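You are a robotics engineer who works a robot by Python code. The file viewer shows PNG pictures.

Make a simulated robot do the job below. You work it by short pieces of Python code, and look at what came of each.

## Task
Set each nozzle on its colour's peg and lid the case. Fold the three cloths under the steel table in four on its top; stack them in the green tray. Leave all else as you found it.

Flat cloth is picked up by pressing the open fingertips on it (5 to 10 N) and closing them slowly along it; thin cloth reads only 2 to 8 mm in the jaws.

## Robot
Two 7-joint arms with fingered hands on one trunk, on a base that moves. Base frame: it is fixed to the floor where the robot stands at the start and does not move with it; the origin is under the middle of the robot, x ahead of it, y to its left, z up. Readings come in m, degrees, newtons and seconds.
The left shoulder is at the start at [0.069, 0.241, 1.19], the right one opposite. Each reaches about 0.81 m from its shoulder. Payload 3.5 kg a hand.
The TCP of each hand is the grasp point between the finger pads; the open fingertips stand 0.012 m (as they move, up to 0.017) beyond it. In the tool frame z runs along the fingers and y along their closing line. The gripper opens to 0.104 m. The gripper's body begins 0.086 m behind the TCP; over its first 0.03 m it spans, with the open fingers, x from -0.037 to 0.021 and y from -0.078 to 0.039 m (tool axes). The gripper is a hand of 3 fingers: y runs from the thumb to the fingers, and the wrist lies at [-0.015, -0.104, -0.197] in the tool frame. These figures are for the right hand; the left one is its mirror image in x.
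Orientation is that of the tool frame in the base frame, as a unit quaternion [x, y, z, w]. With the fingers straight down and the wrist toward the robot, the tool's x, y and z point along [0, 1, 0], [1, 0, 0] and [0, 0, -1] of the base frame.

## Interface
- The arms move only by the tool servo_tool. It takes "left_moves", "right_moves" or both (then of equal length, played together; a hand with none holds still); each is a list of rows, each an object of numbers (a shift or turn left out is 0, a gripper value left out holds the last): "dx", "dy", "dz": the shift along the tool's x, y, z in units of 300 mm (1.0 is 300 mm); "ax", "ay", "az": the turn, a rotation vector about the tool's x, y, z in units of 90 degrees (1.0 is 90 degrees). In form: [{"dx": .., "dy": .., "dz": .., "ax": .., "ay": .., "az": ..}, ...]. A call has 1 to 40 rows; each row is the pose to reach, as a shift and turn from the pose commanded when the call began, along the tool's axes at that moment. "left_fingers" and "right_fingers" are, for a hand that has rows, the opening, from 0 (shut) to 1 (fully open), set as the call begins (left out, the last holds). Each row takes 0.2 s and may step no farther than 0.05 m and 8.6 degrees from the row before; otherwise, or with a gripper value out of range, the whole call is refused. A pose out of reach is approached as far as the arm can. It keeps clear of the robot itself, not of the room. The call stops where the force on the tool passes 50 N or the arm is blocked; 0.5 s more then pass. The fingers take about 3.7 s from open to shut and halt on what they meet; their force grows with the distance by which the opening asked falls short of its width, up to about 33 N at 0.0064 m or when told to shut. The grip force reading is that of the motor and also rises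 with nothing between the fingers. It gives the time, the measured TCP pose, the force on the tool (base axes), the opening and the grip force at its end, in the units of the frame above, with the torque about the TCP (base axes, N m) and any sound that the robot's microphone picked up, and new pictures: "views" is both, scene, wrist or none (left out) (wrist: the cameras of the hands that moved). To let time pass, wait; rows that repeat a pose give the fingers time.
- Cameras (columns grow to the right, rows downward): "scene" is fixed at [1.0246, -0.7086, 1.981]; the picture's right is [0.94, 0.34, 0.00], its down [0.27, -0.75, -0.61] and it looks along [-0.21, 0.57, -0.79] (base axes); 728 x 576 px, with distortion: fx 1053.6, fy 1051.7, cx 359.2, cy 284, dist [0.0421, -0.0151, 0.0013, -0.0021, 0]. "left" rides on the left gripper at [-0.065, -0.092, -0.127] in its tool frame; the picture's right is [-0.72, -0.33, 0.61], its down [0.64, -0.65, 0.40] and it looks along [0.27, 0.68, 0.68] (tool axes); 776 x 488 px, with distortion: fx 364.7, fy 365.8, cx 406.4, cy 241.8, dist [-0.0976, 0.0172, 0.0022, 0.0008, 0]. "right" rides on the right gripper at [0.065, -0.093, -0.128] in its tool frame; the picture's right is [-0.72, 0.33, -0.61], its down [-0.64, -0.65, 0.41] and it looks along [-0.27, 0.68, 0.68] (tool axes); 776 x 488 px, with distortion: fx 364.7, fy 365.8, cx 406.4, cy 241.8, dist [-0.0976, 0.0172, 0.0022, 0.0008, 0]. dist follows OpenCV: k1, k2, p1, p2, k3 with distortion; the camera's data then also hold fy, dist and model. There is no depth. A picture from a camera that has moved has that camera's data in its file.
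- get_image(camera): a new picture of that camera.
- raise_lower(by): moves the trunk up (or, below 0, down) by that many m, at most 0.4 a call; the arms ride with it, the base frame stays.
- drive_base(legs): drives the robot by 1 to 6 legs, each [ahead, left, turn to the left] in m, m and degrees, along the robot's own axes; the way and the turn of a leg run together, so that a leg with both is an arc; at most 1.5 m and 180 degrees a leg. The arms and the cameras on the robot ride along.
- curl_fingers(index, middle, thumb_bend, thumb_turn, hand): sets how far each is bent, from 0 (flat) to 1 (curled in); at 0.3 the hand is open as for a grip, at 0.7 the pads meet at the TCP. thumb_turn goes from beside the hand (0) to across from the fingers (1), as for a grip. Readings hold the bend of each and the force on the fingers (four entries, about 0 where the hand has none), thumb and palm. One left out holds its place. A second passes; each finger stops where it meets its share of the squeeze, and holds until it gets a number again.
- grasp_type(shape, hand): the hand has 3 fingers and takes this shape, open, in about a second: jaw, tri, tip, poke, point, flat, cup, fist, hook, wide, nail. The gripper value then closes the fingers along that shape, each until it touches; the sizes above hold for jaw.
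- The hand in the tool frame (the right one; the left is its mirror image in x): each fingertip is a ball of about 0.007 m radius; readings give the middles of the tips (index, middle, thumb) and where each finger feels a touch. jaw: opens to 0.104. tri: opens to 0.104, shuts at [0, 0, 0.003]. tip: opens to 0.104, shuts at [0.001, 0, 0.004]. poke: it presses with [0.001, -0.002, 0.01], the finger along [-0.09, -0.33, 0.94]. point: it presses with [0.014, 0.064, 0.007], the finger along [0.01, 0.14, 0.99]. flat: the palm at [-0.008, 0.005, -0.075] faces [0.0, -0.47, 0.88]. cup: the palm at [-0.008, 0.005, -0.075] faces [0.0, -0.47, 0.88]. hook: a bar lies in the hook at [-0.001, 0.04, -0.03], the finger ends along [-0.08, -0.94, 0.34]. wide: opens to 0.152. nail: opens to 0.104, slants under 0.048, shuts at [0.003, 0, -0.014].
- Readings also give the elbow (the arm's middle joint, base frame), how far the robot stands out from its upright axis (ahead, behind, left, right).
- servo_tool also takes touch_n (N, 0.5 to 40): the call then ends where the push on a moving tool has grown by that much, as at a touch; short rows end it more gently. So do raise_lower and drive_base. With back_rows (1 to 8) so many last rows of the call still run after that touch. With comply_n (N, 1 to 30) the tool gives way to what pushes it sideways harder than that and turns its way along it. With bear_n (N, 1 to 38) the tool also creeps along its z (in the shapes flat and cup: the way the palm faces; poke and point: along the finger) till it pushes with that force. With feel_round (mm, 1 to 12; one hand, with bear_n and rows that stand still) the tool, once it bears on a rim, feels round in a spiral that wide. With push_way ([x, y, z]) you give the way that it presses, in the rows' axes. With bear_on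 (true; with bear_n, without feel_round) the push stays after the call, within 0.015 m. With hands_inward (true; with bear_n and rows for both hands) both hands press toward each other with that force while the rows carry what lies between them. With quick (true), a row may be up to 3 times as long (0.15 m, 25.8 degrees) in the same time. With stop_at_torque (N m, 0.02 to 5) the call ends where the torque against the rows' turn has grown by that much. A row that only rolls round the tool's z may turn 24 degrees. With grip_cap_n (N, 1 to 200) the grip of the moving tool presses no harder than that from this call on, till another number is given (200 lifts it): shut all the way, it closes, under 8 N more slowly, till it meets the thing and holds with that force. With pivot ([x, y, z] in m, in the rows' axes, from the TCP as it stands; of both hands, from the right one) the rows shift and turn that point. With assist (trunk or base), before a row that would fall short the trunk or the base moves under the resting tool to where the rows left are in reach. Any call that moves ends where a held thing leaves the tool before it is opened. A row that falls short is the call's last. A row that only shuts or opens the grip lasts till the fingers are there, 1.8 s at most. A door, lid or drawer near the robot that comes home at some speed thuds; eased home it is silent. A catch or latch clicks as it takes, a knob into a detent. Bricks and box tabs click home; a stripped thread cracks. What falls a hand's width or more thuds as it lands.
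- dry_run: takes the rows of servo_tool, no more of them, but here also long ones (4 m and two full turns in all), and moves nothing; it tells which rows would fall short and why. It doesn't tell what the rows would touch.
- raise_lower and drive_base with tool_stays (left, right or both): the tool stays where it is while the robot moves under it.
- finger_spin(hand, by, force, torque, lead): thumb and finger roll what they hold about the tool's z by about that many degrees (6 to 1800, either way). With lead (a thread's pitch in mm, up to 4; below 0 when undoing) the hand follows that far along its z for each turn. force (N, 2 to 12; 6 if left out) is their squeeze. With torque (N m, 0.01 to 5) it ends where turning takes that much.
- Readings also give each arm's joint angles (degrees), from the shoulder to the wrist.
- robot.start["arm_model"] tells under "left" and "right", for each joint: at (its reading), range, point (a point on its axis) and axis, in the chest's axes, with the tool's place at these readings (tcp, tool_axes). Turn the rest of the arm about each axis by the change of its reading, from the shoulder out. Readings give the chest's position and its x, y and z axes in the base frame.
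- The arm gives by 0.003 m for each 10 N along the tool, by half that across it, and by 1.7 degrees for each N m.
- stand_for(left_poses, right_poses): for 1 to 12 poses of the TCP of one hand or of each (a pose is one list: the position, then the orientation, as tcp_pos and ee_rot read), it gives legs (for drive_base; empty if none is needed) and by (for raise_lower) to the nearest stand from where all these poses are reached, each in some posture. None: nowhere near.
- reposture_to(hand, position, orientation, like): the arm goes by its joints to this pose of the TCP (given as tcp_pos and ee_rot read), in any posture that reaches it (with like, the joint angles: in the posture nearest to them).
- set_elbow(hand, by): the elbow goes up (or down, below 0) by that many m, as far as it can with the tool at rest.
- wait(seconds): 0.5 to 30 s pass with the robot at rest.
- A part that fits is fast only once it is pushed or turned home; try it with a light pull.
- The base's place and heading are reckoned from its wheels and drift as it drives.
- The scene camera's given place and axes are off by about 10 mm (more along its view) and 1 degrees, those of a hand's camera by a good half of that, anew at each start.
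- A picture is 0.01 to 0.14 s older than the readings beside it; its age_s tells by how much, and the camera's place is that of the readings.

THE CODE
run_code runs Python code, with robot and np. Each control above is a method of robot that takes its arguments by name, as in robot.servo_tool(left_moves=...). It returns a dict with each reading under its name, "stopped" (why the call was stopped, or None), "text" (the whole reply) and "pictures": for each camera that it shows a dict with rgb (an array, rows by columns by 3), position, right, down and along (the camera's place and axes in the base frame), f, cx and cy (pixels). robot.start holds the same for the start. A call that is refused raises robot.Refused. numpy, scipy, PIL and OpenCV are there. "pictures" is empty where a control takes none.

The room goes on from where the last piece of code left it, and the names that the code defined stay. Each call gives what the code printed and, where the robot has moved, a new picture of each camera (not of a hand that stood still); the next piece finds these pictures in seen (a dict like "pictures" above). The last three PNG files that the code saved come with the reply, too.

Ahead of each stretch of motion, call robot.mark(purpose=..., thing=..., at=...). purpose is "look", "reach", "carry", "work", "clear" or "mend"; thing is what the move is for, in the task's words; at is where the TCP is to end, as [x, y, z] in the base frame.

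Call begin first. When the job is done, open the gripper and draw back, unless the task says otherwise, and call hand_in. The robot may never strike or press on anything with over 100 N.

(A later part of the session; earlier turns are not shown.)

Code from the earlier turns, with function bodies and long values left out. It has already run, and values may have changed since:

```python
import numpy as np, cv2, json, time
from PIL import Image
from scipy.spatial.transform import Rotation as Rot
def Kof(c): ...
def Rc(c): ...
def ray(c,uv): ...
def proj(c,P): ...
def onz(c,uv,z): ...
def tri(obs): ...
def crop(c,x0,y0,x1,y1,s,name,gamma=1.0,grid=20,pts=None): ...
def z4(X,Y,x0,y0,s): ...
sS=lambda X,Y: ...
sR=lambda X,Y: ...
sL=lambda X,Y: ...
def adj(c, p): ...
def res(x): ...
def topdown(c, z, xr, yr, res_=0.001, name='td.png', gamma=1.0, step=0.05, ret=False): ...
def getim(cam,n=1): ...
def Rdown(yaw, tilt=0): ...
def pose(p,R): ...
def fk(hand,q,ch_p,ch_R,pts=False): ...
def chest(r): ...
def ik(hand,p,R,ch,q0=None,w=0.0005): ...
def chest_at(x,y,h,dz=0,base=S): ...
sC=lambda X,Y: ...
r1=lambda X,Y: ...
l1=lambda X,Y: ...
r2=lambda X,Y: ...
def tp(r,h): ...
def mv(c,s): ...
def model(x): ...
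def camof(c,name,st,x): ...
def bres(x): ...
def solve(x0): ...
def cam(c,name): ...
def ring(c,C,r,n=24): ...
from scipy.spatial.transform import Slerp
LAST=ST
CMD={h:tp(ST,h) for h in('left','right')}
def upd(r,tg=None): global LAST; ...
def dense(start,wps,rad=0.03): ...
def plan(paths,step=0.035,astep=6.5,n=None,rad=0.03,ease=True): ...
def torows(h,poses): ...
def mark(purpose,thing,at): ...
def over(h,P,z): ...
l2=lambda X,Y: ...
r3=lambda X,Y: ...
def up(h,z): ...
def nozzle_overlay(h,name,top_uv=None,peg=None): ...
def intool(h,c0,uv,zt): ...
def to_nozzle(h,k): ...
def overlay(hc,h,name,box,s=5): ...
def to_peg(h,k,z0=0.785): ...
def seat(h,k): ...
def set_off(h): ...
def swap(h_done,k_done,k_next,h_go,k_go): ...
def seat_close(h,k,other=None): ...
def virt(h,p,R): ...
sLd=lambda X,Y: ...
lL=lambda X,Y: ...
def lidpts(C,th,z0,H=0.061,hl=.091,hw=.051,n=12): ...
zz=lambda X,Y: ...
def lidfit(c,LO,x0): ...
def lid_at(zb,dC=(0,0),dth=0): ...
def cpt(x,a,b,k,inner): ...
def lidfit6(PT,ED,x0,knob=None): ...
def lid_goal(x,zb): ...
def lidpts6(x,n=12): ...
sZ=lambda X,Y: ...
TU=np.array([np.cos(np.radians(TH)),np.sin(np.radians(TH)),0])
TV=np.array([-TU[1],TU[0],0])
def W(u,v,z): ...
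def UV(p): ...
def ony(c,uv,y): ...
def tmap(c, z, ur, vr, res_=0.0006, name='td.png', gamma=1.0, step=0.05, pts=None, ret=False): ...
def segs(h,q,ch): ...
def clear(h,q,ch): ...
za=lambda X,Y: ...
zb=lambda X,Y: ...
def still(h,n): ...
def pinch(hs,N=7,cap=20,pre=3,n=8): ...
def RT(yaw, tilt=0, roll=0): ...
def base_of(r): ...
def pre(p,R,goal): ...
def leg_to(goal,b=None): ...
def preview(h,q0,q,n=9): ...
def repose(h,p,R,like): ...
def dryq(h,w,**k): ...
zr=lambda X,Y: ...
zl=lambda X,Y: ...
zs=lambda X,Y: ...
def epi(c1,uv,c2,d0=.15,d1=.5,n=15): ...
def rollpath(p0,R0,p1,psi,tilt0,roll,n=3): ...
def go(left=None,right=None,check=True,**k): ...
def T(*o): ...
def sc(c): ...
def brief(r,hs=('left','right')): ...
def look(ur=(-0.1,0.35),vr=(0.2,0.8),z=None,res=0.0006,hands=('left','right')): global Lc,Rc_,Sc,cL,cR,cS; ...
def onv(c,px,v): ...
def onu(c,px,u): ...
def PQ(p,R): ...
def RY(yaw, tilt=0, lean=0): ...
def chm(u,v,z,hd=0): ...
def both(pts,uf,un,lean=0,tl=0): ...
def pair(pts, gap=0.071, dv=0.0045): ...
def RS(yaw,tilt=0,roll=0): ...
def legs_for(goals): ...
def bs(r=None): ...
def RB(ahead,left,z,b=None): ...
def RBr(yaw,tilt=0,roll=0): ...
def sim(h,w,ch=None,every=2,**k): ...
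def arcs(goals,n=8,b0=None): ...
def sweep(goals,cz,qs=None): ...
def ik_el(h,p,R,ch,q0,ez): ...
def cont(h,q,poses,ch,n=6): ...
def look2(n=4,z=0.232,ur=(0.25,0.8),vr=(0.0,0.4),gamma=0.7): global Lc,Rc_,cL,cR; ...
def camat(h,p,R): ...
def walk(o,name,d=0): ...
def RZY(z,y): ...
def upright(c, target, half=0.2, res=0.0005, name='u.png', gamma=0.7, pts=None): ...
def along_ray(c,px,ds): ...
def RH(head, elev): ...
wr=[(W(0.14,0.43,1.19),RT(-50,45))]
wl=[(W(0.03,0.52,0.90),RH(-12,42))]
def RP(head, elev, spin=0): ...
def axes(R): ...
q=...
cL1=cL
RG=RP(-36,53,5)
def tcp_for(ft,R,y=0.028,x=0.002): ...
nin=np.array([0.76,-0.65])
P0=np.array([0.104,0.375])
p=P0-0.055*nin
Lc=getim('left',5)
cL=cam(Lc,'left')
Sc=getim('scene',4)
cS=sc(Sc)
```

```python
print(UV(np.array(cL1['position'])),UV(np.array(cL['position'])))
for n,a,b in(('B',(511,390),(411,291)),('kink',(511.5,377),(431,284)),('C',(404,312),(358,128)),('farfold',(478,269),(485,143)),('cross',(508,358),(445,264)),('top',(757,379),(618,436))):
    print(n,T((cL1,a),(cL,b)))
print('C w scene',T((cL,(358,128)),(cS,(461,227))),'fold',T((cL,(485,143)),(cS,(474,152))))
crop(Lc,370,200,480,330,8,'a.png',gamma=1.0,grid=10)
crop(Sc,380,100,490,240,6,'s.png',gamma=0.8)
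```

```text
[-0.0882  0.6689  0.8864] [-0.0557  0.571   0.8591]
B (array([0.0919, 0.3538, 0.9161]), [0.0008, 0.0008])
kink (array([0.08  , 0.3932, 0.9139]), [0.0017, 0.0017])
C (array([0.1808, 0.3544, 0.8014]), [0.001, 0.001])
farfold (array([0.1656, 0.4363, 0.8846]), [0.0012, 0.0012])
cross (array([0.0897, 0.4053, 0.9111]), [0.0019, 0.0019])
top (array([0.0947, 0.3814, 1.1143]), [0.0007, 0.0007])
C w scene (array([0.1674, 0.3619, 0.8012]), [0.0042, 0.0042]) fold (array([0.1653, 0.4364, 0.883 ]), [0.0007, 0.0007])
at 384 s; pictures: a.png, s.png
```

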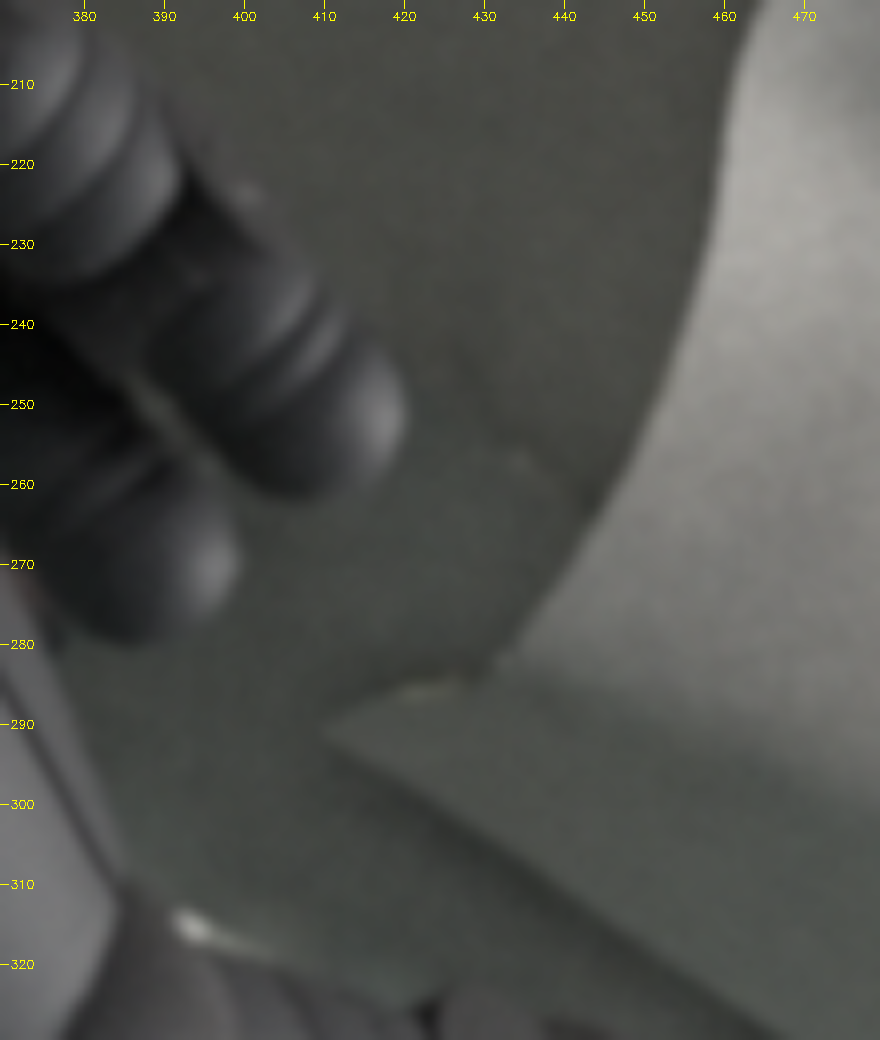

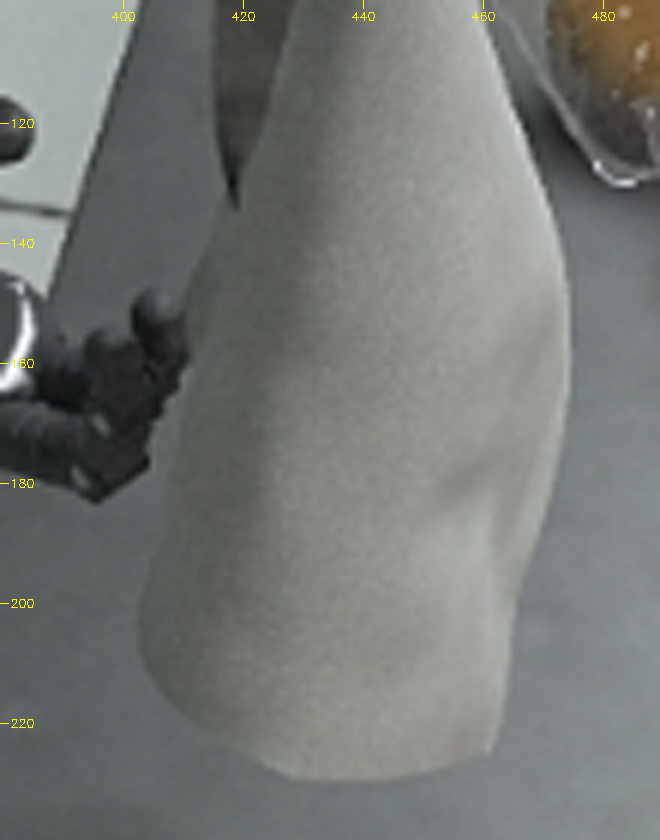

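```python
for b in[(424,246),(433,255),(443,263)]:
    best=min(((T((cL1,(x,355.6+(x-486)*0.09)),(cL,b)),x) for x in np.arange(480,512,0.5)),key=lambda t:max(t[0][1]));print(b,best)
print('fold r',T((cL1,(490,418)),(cS,(402.5,205))))
h1=np.array([(511,390),(513,378),(508,355),(502,335),(492,315),(487,292),(479,270)],float);h1=np.array([np.interp(np.linspace(0,6,240),range(7),h1[:,k]) for k in(0,1)]).T
for b in[(420,286),(431,283),(445,263),(456,238),(462,205),(474,180)]:
    print(b,min((T((cL1,tuple(q)),(cL,b)) for q in h1),key=lambda t:max(t[1])))
```

```text
(424, 246) ((array([0.1134, 0.375 , 0.9012]), [0.0, 0.0]), np.float64(495.0))
(433, 255) ((array([0.1137, 0.3737, 0.9108]), [0.0, 0.0]), np.float64(505.5))
(443, 263) ((array([0.1019, 0.3893, 0.9151]), [0.0009, 0.0009]), np.float64(511.5))
fold r (array([0.0891, 0.2965, 0.8975]), [0.0033, 0.0033])
(420, 286) (array([0.0861, 0.3728, 0.9149]), [0.0, 0.0])
(431, 283) (array([0.0773, 0.3951, 0.9136]), [0.0, 0.0])
(445, 263) (array([0.086 , 0.4077, 0.9109]), [0.0001, 0.0001])
(456, 238) (array([0.1013, 0.4146, 0.9068]), [0.0001, 0.0001])
(462, 205) (array([0.1262, 0.4161, 0.8983]), [0.0, 0.0])
(474, 180) (array([0.1439, 0.4241, 0.8941]), [0.0001, 0.0001])
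at 384 s; pictures: none, as the robot has not moved
```

```python
RG=RP(-26,53,5)
wl=[(tcp_for(W(0.072,0.384,0.896),RG),RG),tcp_for(W(0.104,0.372,0.899),RG),tcp_for(W(0.104,0.372,0.929),RG)]
print(dryq('left',wl,step=0.012,rad=0.006))
r=go(left=wl,step=0.012,rad=0.006,hold=2)
Lc=getim('left',5);cL=cam(Lc,'left');Sc=getim('scene',4);cS=sc(Sc)
upright(cL,CMD['left'][0],half=0.1,res=0.00025)
crop(Sc,370,80,490,240,5.5,'s.png',gamma=0.8)
```

```text
('every row is in reach', 10)
t 387.2 stopped: None
  left uv [0.0831 0.3815 0.943 ] F [-3.0, -0.6, 0.5] gap 0.0426 grip 0.0 q [ 30.   0. -77.  63.  76.  54. 125.]
view dir (u,v) [ 0.7  -0.72]
at 387 s; pictures: scene, left, u.png, s.png
```

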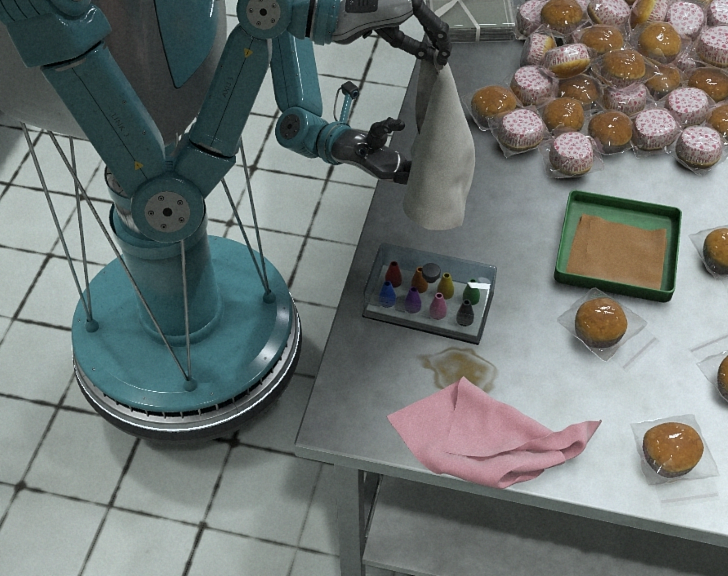

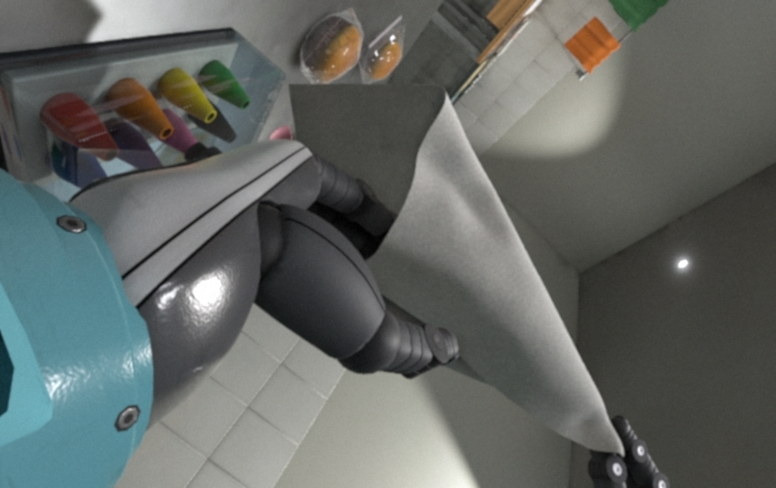

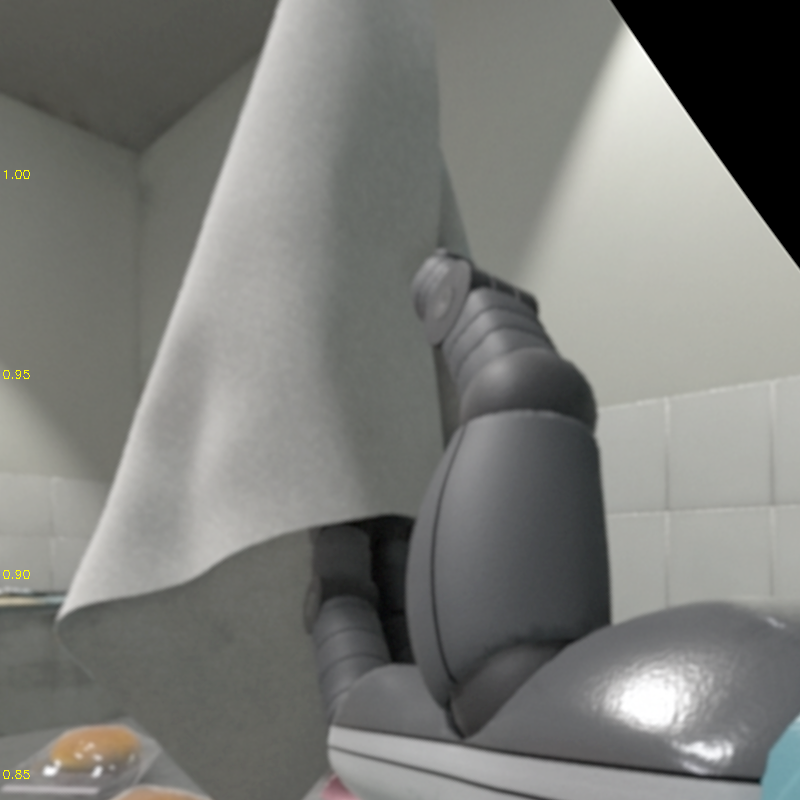

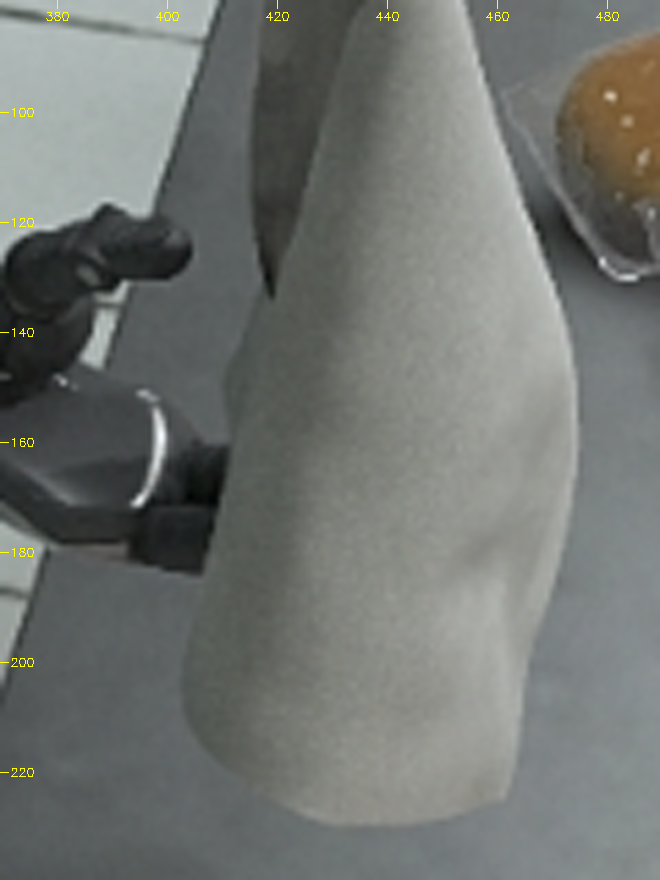

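```python
mark('work','grey cloth',CMD['left'][0])
r=robot.servo_tool(**still('left',10),left_fingers=0,grip_cap_n=20);upd(r);brief(r,('left',));print(r['left_fingertips'])
Lc=getim('left',5);cL=cam(Lc,'left')
upright(cL,CMD['left'][0],half=0.1,res=0.00025)
wl=[(W(0.05,0.45,0.95),RT(-45,50,-125)),(W(0.04,0.55,0.96),RT(-60,45,-60)),(W(0.03,0.595,0.96),RT(-70,40,-10))]
wr=[(W(0.10,0.37,1.10),RT(10,42)),(W(0.07,0.38,1.02),RT(12,30)),(W(0.03,0.385,0.96),RT(15,18))]
sim('left',wl,every=3,astep=7.5);sim('right',wr,every=3);print(dryq('left',wl,astep=7.5),dryq('right',wr))
```

```text
t 391.6 stopped: None
  left uv [0.0832 0.3814 0.9431] F [-2.4, -0.2, 0.2] gap 0.0 grip 20.6 q [ 30.   0. -77.  63.  76.  54. 125.]
[[-0.0072, 0.0037, 0.0044], [0.009, 0.0015, 0.0053], [0.0002, -0.006, 0.0039]]
view dir (u,v) [ 0.7  -0.72]
l 0 [ 30   3 -78  66  76  52 122] elbow [-0.21  0.7   0.96] 0.0 (0.125, 'wrist0')
l 3 [ 31  17 -78  81  76  40 105] elbow [-0.21  0.78  0.97] 0.0 (0.135, 'wrist0')
l 6 [ 33  30 -76  94  80  27  86] elbow [-0.21  0.84  1.  ] 0.0 (0.162, 'wrist0')
l 9 [ 41  39 -82  97  68  25  85] elbow [-0.2   0.88  1.03] 0.0 (0.171, 'wrist0')
l 12 [ 52  46 -90  97  53  28  88] elbow [-0.18  0.91  1.08] 0.0 (0.185, 'wrist0')
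l 15 [ 61  51 -97  98  39  29  86] elbow [-0.17  0.93  1.12] 0.0 (0.213, 'wrist0')
l 18 [  68   55 -101  100   27   29   80] elbow [-0.18  0.95  1.14] 0.0 (0.242, 'wrist0')
l 21 [  72   59 -102  103   16   27   71] elbow [-0.18  0.96  1.16] 0.0 (0.259, 'hand0')
l 24 [  75   62 -103  106    9   25   64] elbow [-0.19  0.97  1.17] 0.0 (0.264, 'hand0')
r 0 [ 27  16 -31 139 -11 -76  29] elbow [-0.21  0.17  0.97] 0.0 (0.284, 'elbow0')
r 3 [ 19  18 -34 138  -8 -79  30] elbow [-0.25  0.16  0.96] 0.0 (0.299, 'elbow0')
r 6 [ 15  19 -35 137  -3 -83  29] elbow [-0.27  0.15  0.96] 0.0 (0.281, 'hand0')
('every row is in reach', 25) ('every row is in reach', 7)
at 392 s; pictures: scene, left, u.png
```

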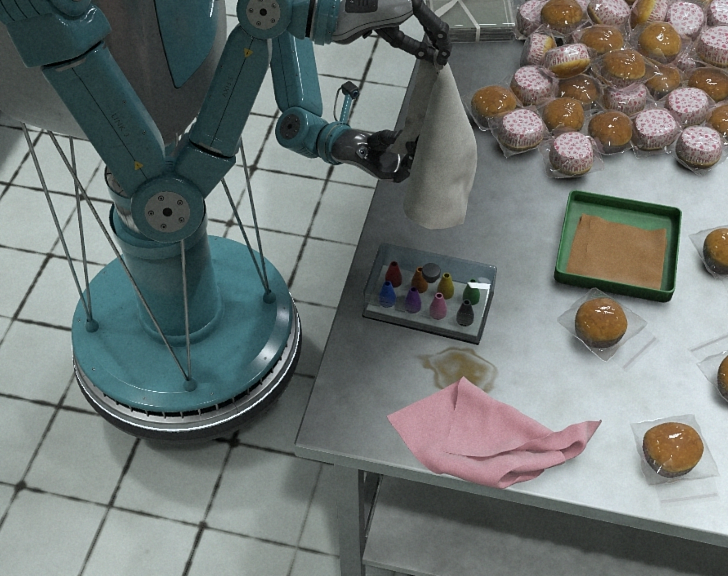

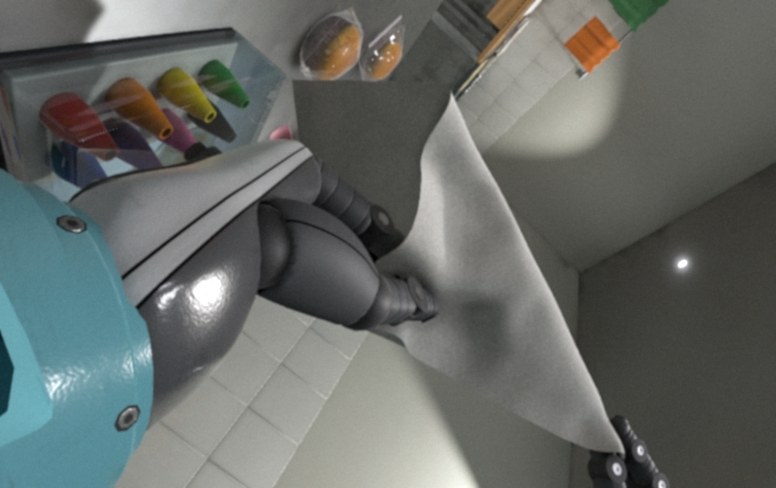

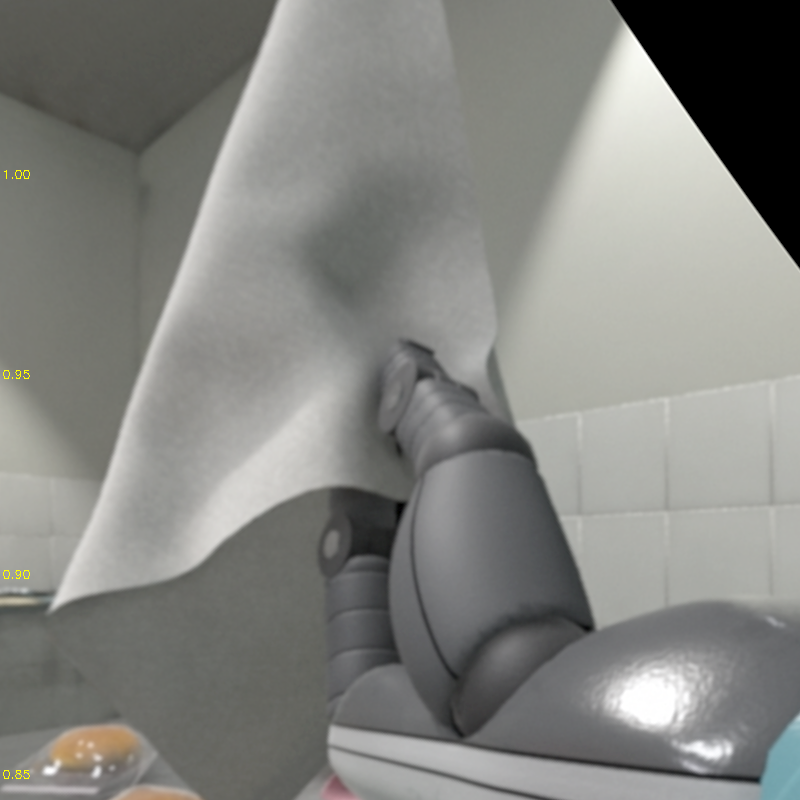

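```python
from scipy.interpolate import PchipInterpolator
from scipy.spatial.transform import RotationSpline
def plan2(wl,wr,step=0.03,astep=7.0):
    D={'left':[CMD['left']]+list(wl),'right':[CMD['right']]+list(wr)}
    n=len(wl)+1;ds=[]
    for i in range(n-1):
        ds.append(max(max(np.linalg.norm(D[h][i+1][0]-D[h][i][0])/step,np.degrees(Rot.from_matrix(D[h][i+1][1]@D[h][i][1].T).magnitude())/astep) for h in D)+1e-6)
    s=np.r_[0,np.cumsum(ds)];N=int(np.ceil(s[-1]*1.12+1.5));v=np.ones(N)
    if N>=4: v[0]=.5;v[-1]=.35;v[-2]=.7
    t=np.cumsum(v)/v.sum()*s[-1];t=np.minimum(t,s[-1]);out={}
    for h in D:
        P=PchipInterpolator(s,np.array([d[0] for d in D[h]]))(t);Q=Slerp(s,Rot.from_matrix([d[1] for d in D[h]]))(t).as_matrix()
        out[h]=list(zip(P,Q))
    return out
def simp(pl,every=3):
    ch=chest(LAST)
    for h in pl:
        q=np.array(LAST[h+'_joint angles'],float)
        for i,(p,R) in enumerate(pl[h]):
            q,e,ea=ik(h,p,R,ch,q,w=0.002)
            if i%every==0 or i==len(pl[h])-1: print(h[0],i,np.round(q).astype(int),UV(fk(h,q,*ch,True)[2][3]).round(2),round(float(e),3),clear(h,q,ch))
    print('sep',[round(float(np.linalg.norm(a[0]-b[0])),3) for a,b in zip(pl['left'],pl['right'])])
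    print(robot.dry_run(**{h+'_moves':torows(h,pl[h]) for h in pl})['text'].split('\n')[0])
def run2(pl,hold=1,**kw):
    pl={h:pl[h]+[pl[h][-1]]*hold for h in pl};a={h+'_moves':torows(h,pl[h]) for h in pl}
    t=robot.dry_run(**a)['text'].split('\n')[0]
    if 'every row' not in t: raise RuntimeError(t)
    r=robot.servo_tool(**a,**kw);upd(r,{h:pl[h][-1] for h in pl});brief(r);return r
wl=[(W(0.05,0.46,0.955),RT(-35,50,-120)),(W(0.04,0.545,0.965),RT(-40,45,-60)),(W(0.02,0.585,0.965),RT(-50,30,-10))]
wr=[(W(0.10,0.385,1.105),RT(5,42)),(W(0.07,0.395,1.055),RT(-3,32)),(W(0.02,0.403,0.945),RT(-12,15))]
pl=plan2(wl,wr);simp(pl)
```

```text
l 0 [ 29   2 -77  66  77  52 121] [-0.22  0.7   0.96] 0.0 (0.127, 'wrist0')
l 3 [ 28  14 -75  81  79  43 100] [-0.22  0.76  0.96] 0.0 (0.142, 'wrist0')
l 6 [ 27  24 -72  93  87  34  77] [-0.23  0.81  0.97] 0.0 (0.165, 'wrist0')
l 9 [ 28  33 -71 103 100  29  51] [-0.24  0.86  0.99] 0.0 (0.19, 'wrist0')
l 12 [ 31  41 -72 107  97  26  41] [-0.23  0.89  1.02] 0.0 (0.201, 'wrist0')
l 15 [ 35  49 -73 110  95  22  30] [-0.23  0.92  1.05] 0.0 (0.218, 'wrist0')
l 18 [ 38  55 -73 114  96  17  16] [-0.23  0.95  1.08] 0.0 (0.239, 'wrist0')
l 21 [ 46  60 -77 117 102  11  -2] [-0.23  0.96  1.11] 0.0 (0.257, 'hand0')
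l 24 [ 68  64 -98 121 121  11 -29] [-0.21  0.97  1.16] 0.0 (0.269, 'hand0')
l 27 [  93   62 -123  126  137   15  -52] [-0.18  0.97  1.21] 0.0 (0.277, 'hand0')
l 28 [  96   61 -126  126  139   16  -55] [-0.18  0.97  1.22] 0.0 (0.278, 'hand0')
r 0 [ 29  15 -31 137 -12 -77  29] [-0.2   0.17  0.98] 0.0 (0.281, 'elbow0')
r 3 [ 29  13 -32 137 -15 -79  30] [-0.2   0.18  0.97] 0.0 (0.279, 'elbow0')
r 6 [ 29  11 -34 137 -18 -81  30] [-0.2   0.19  0.97] 0.0 (0.278, 'elbow0')
r 9 [ 28  10 -36 137 -21 -83  30] [-0.2   0.2   0.97] 0.0 (0.278, 'elbow0')
r 12 [ 28   7 -38 137 -24 -87  30] [-0.2   0.21  0.97] 0.0 (0.277, 'elbow0')
r 15 [ 26   6 -40 136 -28 -90  31] [-0.21  0.22  0.96] 0.0 (0.278, 'elbow0')
r 18 [ 24   4 -42 135 -31 -93  32] [-0.22  0.23  0.96] 0.0 (0.281, 'elbow0')
r 21 [ 22   2 -43 134 -34 -97  34] [-0.23  0.24  0.95] 0.0 (0.285, 'elbow0')
r 24 [ 18   1 -44 131 -35 -98  37] [-0.25  0.25  0.95] 0.0 (0.294, 'elbow0')
r 27 [ 14   1 -45 128 -37 -98  41] [-0.28  0.25  0.94] 0.0 (0.273, 'hand0')
r 28 [ 13   1 -45 128 -37 -98  41] [-0.28  0.25  0.94] 0.0 (0.268, 'hand0')
sep [0.18, 0.18, 0.179, 0.178, 0.177, 0.177, 0.176, 0.175, 0.175, 0.175, 0.175, 0.175, 0.175, 0.175, 0.175, 0.176, 0.176, 0.177, 0.177, 0.177, 0.177, 0.177, 0.176, 0.176, 0.177, 0.178, 0.18, 0.182, 0.183]
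every row is in reach
at 392 s; pictures: scene
```

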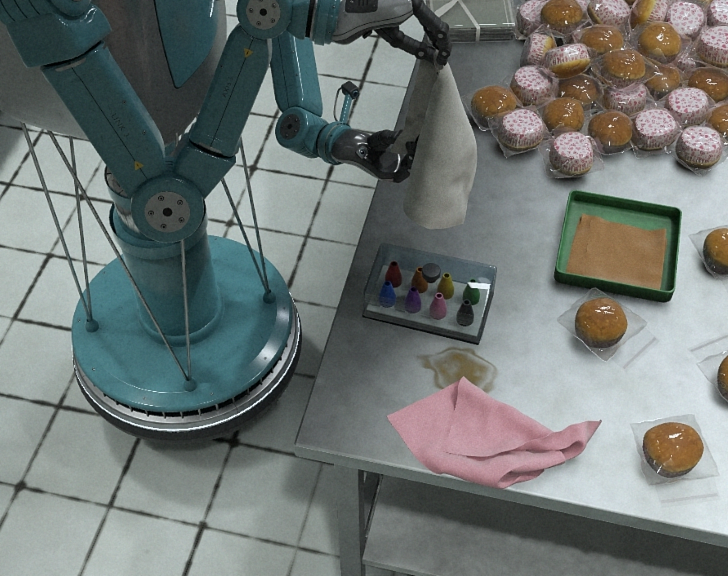

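```python
print(bs())
```

```text
(-0.396, 0.474, 0.7)
at 392 s; pictures: none, as the robot has not moved
```

```python
look()
Image.fromarray(Sc['rgb']).resize((1456,1152),Image.LANCZOS).save('s.png')
wl=[(W(.05,.46,.955),RT(-35,50,-120)),(W(.04,.545,.965),RT(-40,45,-60)),(W(.02,.585,.965),RT(-50,30,-10))]
wr=[(W(.10,.385,1.105),RT(5,42)),(W(.07,.395,1.055),RT(-3,32)),(W(.02,.403,.945),RT(-12,15))]
pl=plan2(wl,wr);simp(pl)
```

```text
l 0 [ 29   2 -77  66  77  52 121] [-0.22  0.7   0.96] 0.0 (0.127, 'wrist0')
l 3 [ 28  14 -75  81  79  43 100] [-0.22  0.76  0.96] 0.0 (0.142, 'wrist0')
l 6 [ 27  24 -72  93  87  34  77] [-0.23  0.81  0.97] 0.0 (0.165, 'wrist0')
l 9 [ 28  33 -71 103 100  29  51] [-0.24  0.86  0.99] 0.0 (0.19, 'wrist0')
l 12 [ 31  41 -72 107  97  26  41] [-0.23  0.89  1.02] 0.0 (0.201, 'wrist0')
l 15 [ 35  49 -73 110  95  22  30] [-0.23  0.92  1.05] 0.0 (0.218, 'wrist0')
l 18 [ 38  55 -73 114  96  17  16] [-0.23  0.95  1.08] 0.0 (0.239, 'wrist0')
l 21 [ 46  60 -77 117 102  11  -2] [-0.23  0.96  1.11] 0.0 (0.257, 'hand0')
l 24 [ 68  64 -98 121 121  11 -29] [-0.21  0.97  1.16] 0.0 (0.269, 'hand0')
l 27 [  93   62 -123  126  137   15  -52] [-0.18  0.97  1.21] 0.0 (0.277, 'hand0')
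l 28 [  96   61 -126  126  139   16  -55] [-0.18  0.97  1.22] 0.0 (0.278, 'hand0')
r 0 [ 29  15 -31 137 -12 -77  29] [-0.2   0.17  0.98] 0.0 (0.281, 'elbow0')
r 3 [ 29  13 -32 137 -15 -79  30] [-0.2   0.18  0.97] 0.0 (0.279, 'elbow0')
r 6 [ 29  11 -34 137 -18 -81  30] [-0.2   0.19  0.97] 0.0 (0.278, 'elbow0')
r 9 [ 28  10 -36 137 -21 -83  30] [-0.2   0.2   0.97] 0.0 (0.278, 'elbow0')
r 12 [ 28   7 -38 137 -24 -87  30] [-0.2   0.21  0.97] 0.0 (0.277, 'elbow0')
r 15 [ 26   6 -40 136 -28 -90  31] [-0.21  0.22  0.96] 0.0 (0.278, 'elbow0')
r 18 [ 24   4 -42 135 -31 -93  32] [-0.22  0.23  0.96] 0.0 (0.281, 'elbow0')
r 21 [ 22   2 -43 134 -34 -97  34] [-0.23  0.24  0.95] 0.0 (0.285, 'elbow0')
r 24 [ 18   1 -44 131 -35 -98  37] [-0.25  0.25  0.95] 0.0 (0.294, 'elbow0')
r 27 [ 14   1 -45 128 -37 -98  41] [-0.28  0.25  0.94] 0.0 (0.273, 'hand0')
r 28 [ 13   1 -45 128 -37 -98  41] [-0.28  0.25  0.94] 0.0 (0.268, 'hand0')
sep [0.18, 0.18, 0.179, 0.178, 0.177, 0.177, 0.176, 0.175, 0.175, 0.175, 0.175, 0.175, 0.175, 0.175, 0.175, 0.176, 0.176, 0.177, 0.177, 0.177, 0.177, 0.177, 0.176, 0.176, 0.177, 0.178, 0.18, 0.182, 0.183]
every row is in reach
at 392 s; pictures: scene, td.png, lr.png, s.png
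```

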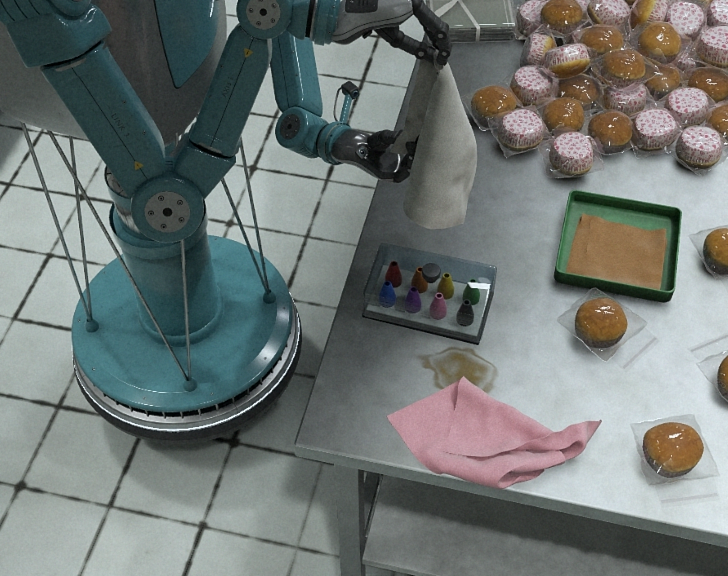

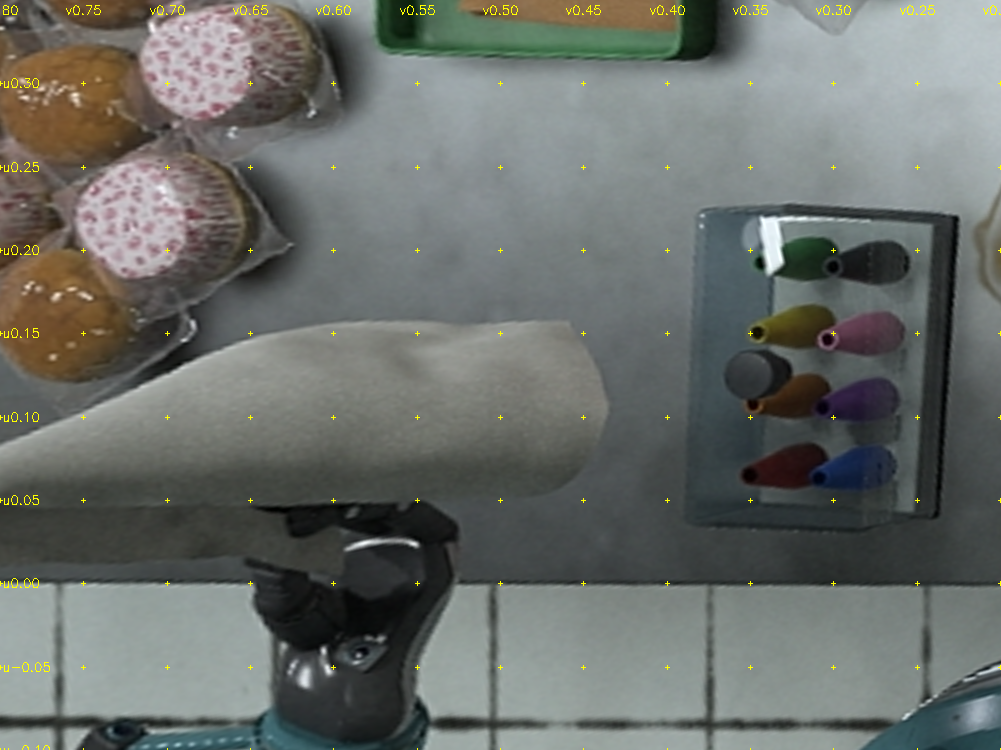

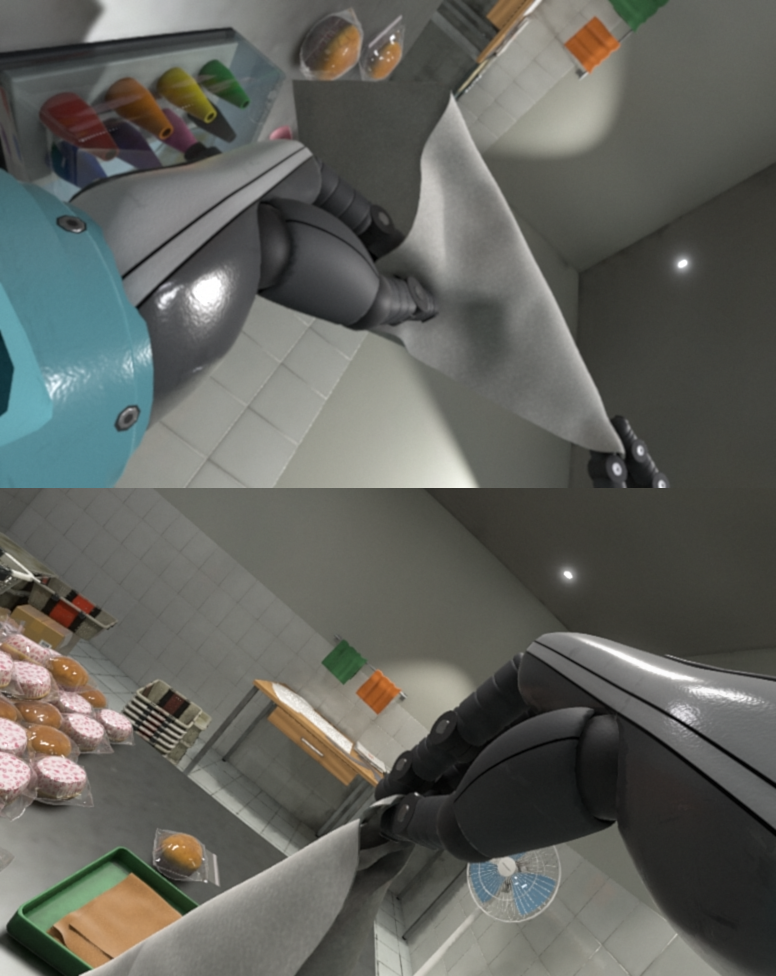

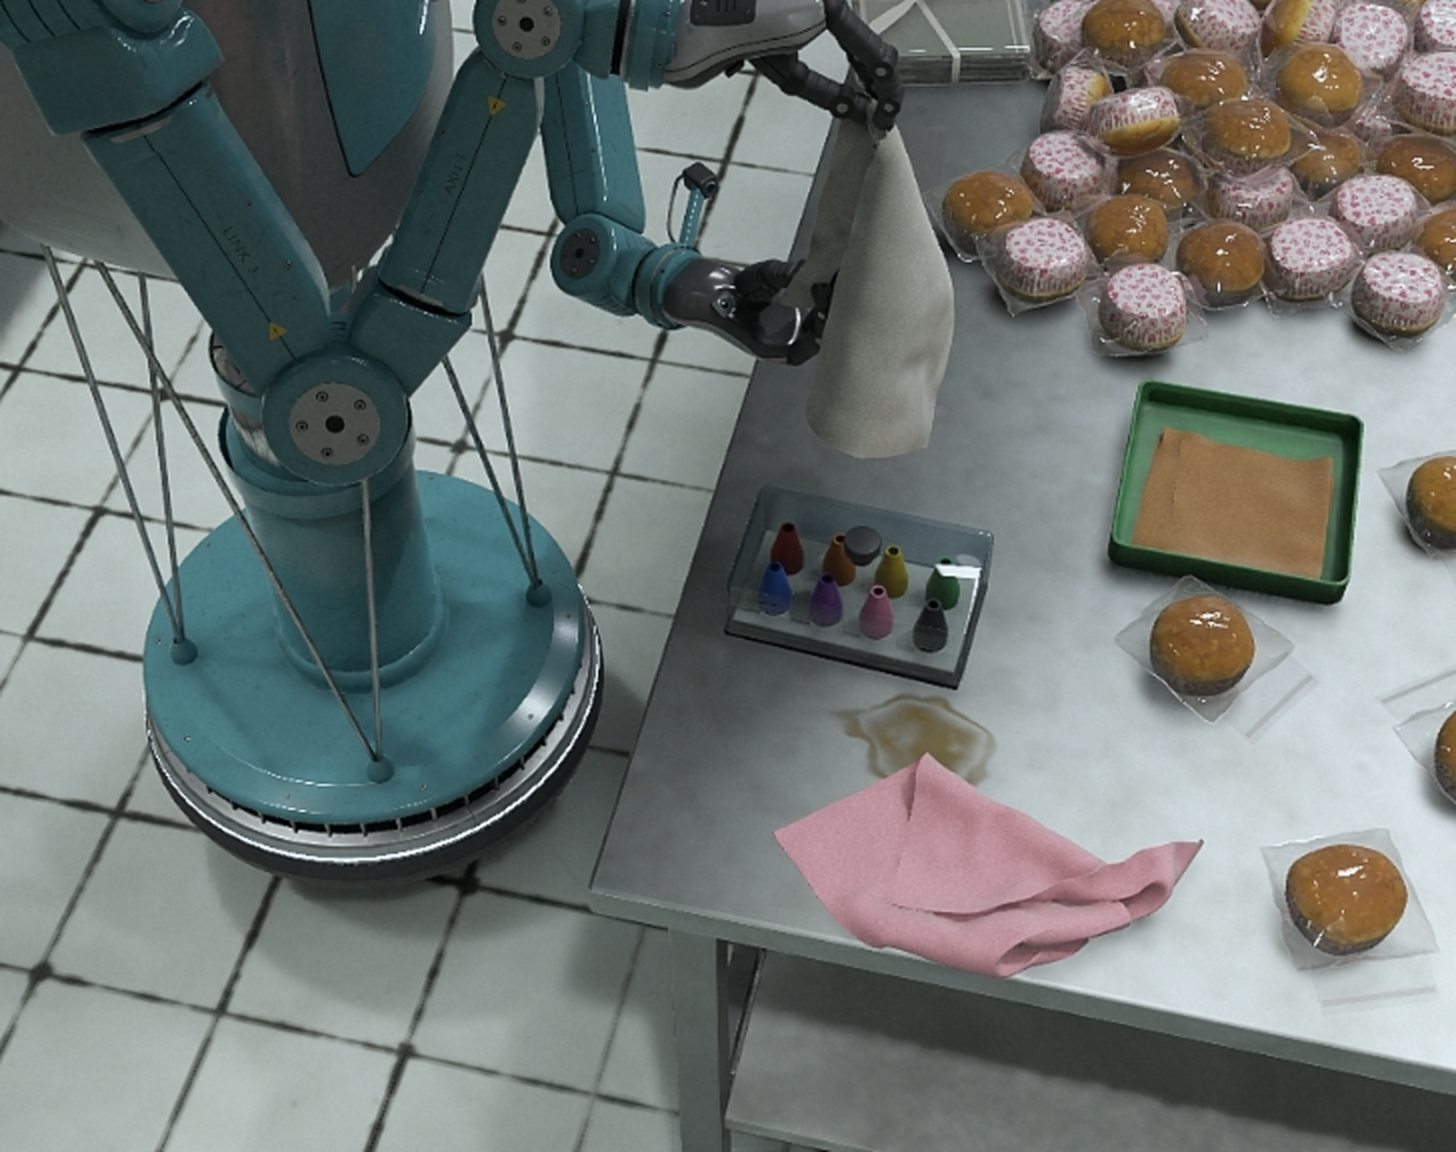

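```python
print(bs(), UV(CMD['left'][0]).round(3), UV(CMD['right'][0]).round(3), LAST['left_grip force'] if 'left_grip force' in LAST else [k for k in LAST])
for wl in ([(W(.05,.46,.955),RT(-35,50,-120)),(W(.04,.545,.965),RT(-35,45,-60)),(W(.02,.585,.965),RT(-30,15,-10))],
           [(W(.05,.46,.955),RT(-35,50,-120)),(W(.04,.545,.965),RT(-30,35,-65)),(W(.02,.585,.945),RT(-20,10,-15))],
           ):
    p_=plan2(wl,wr);simp({'left':p_['left'],'right':p_['right']},every=4)
```

```text
(-0.396, 0.474, 0.7) [0.082 0.383 0.944] [0.115 0.368 1.12 ] ['stopped', 'text', 't', 'left_tcp_pos', 'left_ee_rot', 'left_contact_force', 'left_mean force', 'left_ft_torque', 'left_finger_gap', 'left_grasp_force', 'left_shape', 'left_bend', 'left_finger forces', 'left_fingertips', 'left_joint angles', 'left_elbow', 'right_tcp_pos', 'right_ee_rot', 'right_contact_force', 'right_mean force', 'right_ft_torque', 'right_finger_gap', 'right_grasp_force', 'right_shape', 'right_bend', 'right_finger forces', 'right_fingertips', 'right_joint angles', 'right_elbow', "left joints allow a turn about the tool's z of", 'trunk travel left (down, up)', 'robot x, y, heading', 'stands out', 'chest position', 'chest axes', 'stops so far', 'pictures']
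l 0 [ 29   2 -77  66  77  52 121] [-0.22  0.7   0.96] 0.0 (0.127, 'wrist0')
l 4 [ 28  17 -75  85  81  41  94] [-0.23  0.78  0.97] 0.0 (0.148, 'wrist0')
l 8 [ 27  30 -71 100  95  31  60] [-0.24  0.84  0.98] 0.0 (0.182, 'wrist0')
l 12 [ 30  40 -72 108 102  28  37] [-0.23  0.89  1.02] 0.0 (0.203, 'wrist0')
l 16 [ 35  50 -75 113 105  25  17] [-0.23  0.93  1.05] 0.0 (0.227, 'wrist0')
l 20 [ 48  58 -84 120 123  24 -14] [-0.22  0.96  1.1 ] 0.0 (0.252, 'hand0')
l 24 [  81   61 -111  129  161   28  -53] [-0.18  0.97  1.18] 0.0 (0.273, 'hand0')
l 28 [ 115   46 -146  134  163   38  -50] [-0.13  0.92  1.29] 0.001 (0.282, 'hand0')
l 29 [ 115   46 -146  134  163   39  -52] [-0.13  0.92  1.29] 0.002 (0.282, 'hand0')
r 0 [ 29  15 -31 137 -12 -77  29] [-0.2   0.17  0.98] 0.0 (0.281, 'elbow0')
r 4 [ 29  12 -33 137 -16 -79  30] [-0.2   0.19  0.97] 0.0 (0.278, 'elbow0')
r 8 [ 28  11 -35 137 -20 -81  30] [-0.2   0.2   0.97] 0.0 (0.278, 'elbow0')
r 12 [ 28   8 -38 137 -24 -87  30] [-0.2   0.21  0.97] 0.0 (0.277, 'elbow0')
r 16 [ 26   5 -40 136 -28 -91  31] [-0.21  0.23  0.96] 0.0 (0.278, 'elbow0')
r 20 [ 23   3 -42 135 -32 -95  33] [-0.23  0.24  0.96] 0.0 (0.282, 'elbow0')
r 24 [ 19   1 -44 132 -35 -98  36] [-0.25  0.25  0.95] 0.0 (0.292, 'elbow0')
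r 28 [ 14   1 -45 128 -37 -98  41] [-0.28  0.25  0.94] 0.0 (0.273, 'hand0')
r 29 [ 13   1 -45 128 -37 -98  41] [-0.28  0.25  0.94] 0.0 (0.268, 'hand0')
sep [0.18, 0.18, 0.179, 0.178, 0.178, 0.177, 0.176, 0.176, 0.175, 0.175, 0.175, 0.175, 0.175, 0.175, 0.175, 0.175, 0.176, 0.177, 0.177, 0.178, 0.177, 0.177, 0.177, 0.176, 0.177, 0.177, 0.178, 0.18, 0.182, 0.183]
every row is in reach
l 0 [ 29   2 -77  66  77  52 121] [-0.22  0.7   0.96] 0.0 (0.127, 'wrist0')
l 4 [ 28  17 -74  85  81  40  93] [-0.23  0.78  0.97] 0.0 (0.149, 'wrist0')
l 8 [ 27  30 -71 101  97  30  58] [-0.24  0.84  0.99] 0.0 (0.184, 'wrist0')
l 12 [ 32  42 -73 108 102  25  38] [-0.23  0.9   1.03] 0.0 (0.206, 'wrist0')
l 16 [ 40  53 -76 114 107  19  18] [-0.23  0.94  1.07] 0.0 (0.237, 'hand0')
l 20 [  70   60 -103  123  144   23  -23] [-0.19  0.96  1.16] 0.0 (0.259, 'hand0')
l 24 [ 113   45 -146  130  163   38  -32] [-0.12  0.92  1.28] 0.0 (0.268, 'hand0')
l 27 [ 111   45 -146  132  163   42  -42] [-0.12  0.92  1.27] 0.002 (0.261, 'hand0')
r 0 [ 29  15 -31 137 -12 -77  29] [-0.2   0.17  0.98] 0.0 (0.28, 'elbow0')
r 4 [ 29  12 -33 137 -16 -79  30] [-0.2   0.19  0.97] 0.0 (0.278, 'elbow0')
r 8 [ 28  10 -35 137 -20 -81  30] [-0.2   0.2   0.97] 0.0 (0.278, 'elbow0')
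r 12 [ 28   7 -38 137 -25 -87  30] [-0.21  0.21  0.97] 0.0 (0.277, 'elbow0')
r 16 [ 25   5 -41 136 -30 -92  32] [-0.22  0.23  0.96] 0.0 (0.279, 'elbow0')
r 20 [ 22   2 -43 134 -33 -96  34] [-0.23  0.24  0.95] 0.0 (0.285, 'elbow0')
r 24 [ 17   1 -44 130 -36 -99  38] [-0.26  0.25  0.95] 0.0 (0.298, 'elbow0')
r 27 [ 13   1 -45 128 -37 -98  41] [-0.28  0.25  0.94] 0.0 (0.268, 'hand0')
sep [0.18, 0.18, 0.179, 0.178, 0.177, 0.177, 0.176, 0.175, 0.175, 0.175, 0.175, 0.175, 0.175, 0.175, 0.175, 0.176, 0.177, 0.177, 0.178, 0.178, 0.178, 0.178, 0.178, 0.179, 0.18, 0.181, 0.182, 0.182]
every row is in reach
at 392 s; pictures: scene
```

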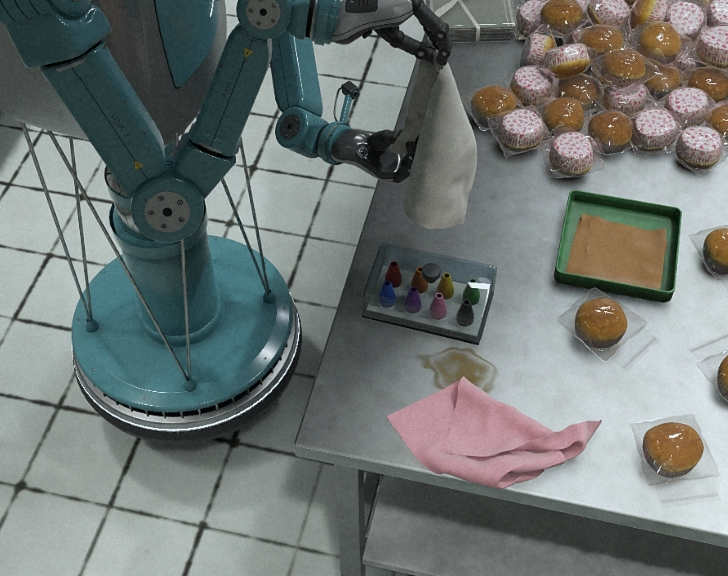

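```python
ch=chest(LAST)
for R1 in (RT(-20,25),RT(-30,30),RT(-10,20),RT(-40,30)):
    q1,e,ea=ik('left',W(.02,.585,.955),R1,ch,np.array([20,15,0,125,37,-80,-41.]),w=0.002)
    print(np.round(q1),e,UV(fk('left',q1,*ch,True)[2][3]).round(2))
print(np.round(LAST['right_joint angles']))
print([ (j['range']) for j in robot.start['arm_model']['left']['joints']] if 'joints' in robot.start['arm_model']['left'] else robot.start['arm_model']['left'])
```

```text
[ -7. -12.  -9. 140.   7. -69. -21.] 1.9277885558082212e-07 [-0.38  0.65  0.95]
[ -7.  -5.  -3. 137.  26. -65. -29.] 1.2586328048064522e-07 [-0.38  0.68  0.94]
[ -6. -16. -15. 139. -12. -73. -12.] 2.638729216877421e-07 [-0.37  0.62  0.95]
[ -3.   1.  -0. 134.  40. -69. -34.] 8.144742129327986e-08 [-0.36  0.72  0.94]
[ 29.  15. -30. 137. -12. -76.  30.]
{'at': [-7.74, 37.56, 8.53, 143.35, 28.88, -87.1, 24.8], 'range': [[-66.0, 170.0], [-23.0, 147.0], [-147.0, 147.0], [2.0, 144.0], [-164.0, 164.0], [-115.0, 115.0], [-172.0, 172.0]], 'point': [[0.02, 0.1735, 0.0], [0.02, 0.2405, 0.0], [0.0103, 0.2957, -0.0711], [0.0163, 0.4277, -0.2382], [0.0977, 0.4036, -0.1988], [0.2261, 0.3243, -0.0844], [0.2649, 0.3243, -0.1233]], 'axis': [[0.0, -1.0, 0.0], [0.9909, 0.0, -0.1346], [0.1067, -0.6095, 0.7855], [0.0658, -0.784, -0.6173], [-0.6778, 0.4189, -0.6043], [-0.2961, -0.9078, -0.2972], [-0.7064, -0.0013, 0.7078]], 'slides': [False, False, False, False, False, False, False], 'tcp': [0.3568, 0.3095, -0.2654], 'tool_axes': [[-0.0009, 1.0, 0.001], [0.9904, 0.0007, 0.1382], [0.1382, 0.0011, -0.9904]]}
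at 392 s; pictures: none, as the robot has not moved
```

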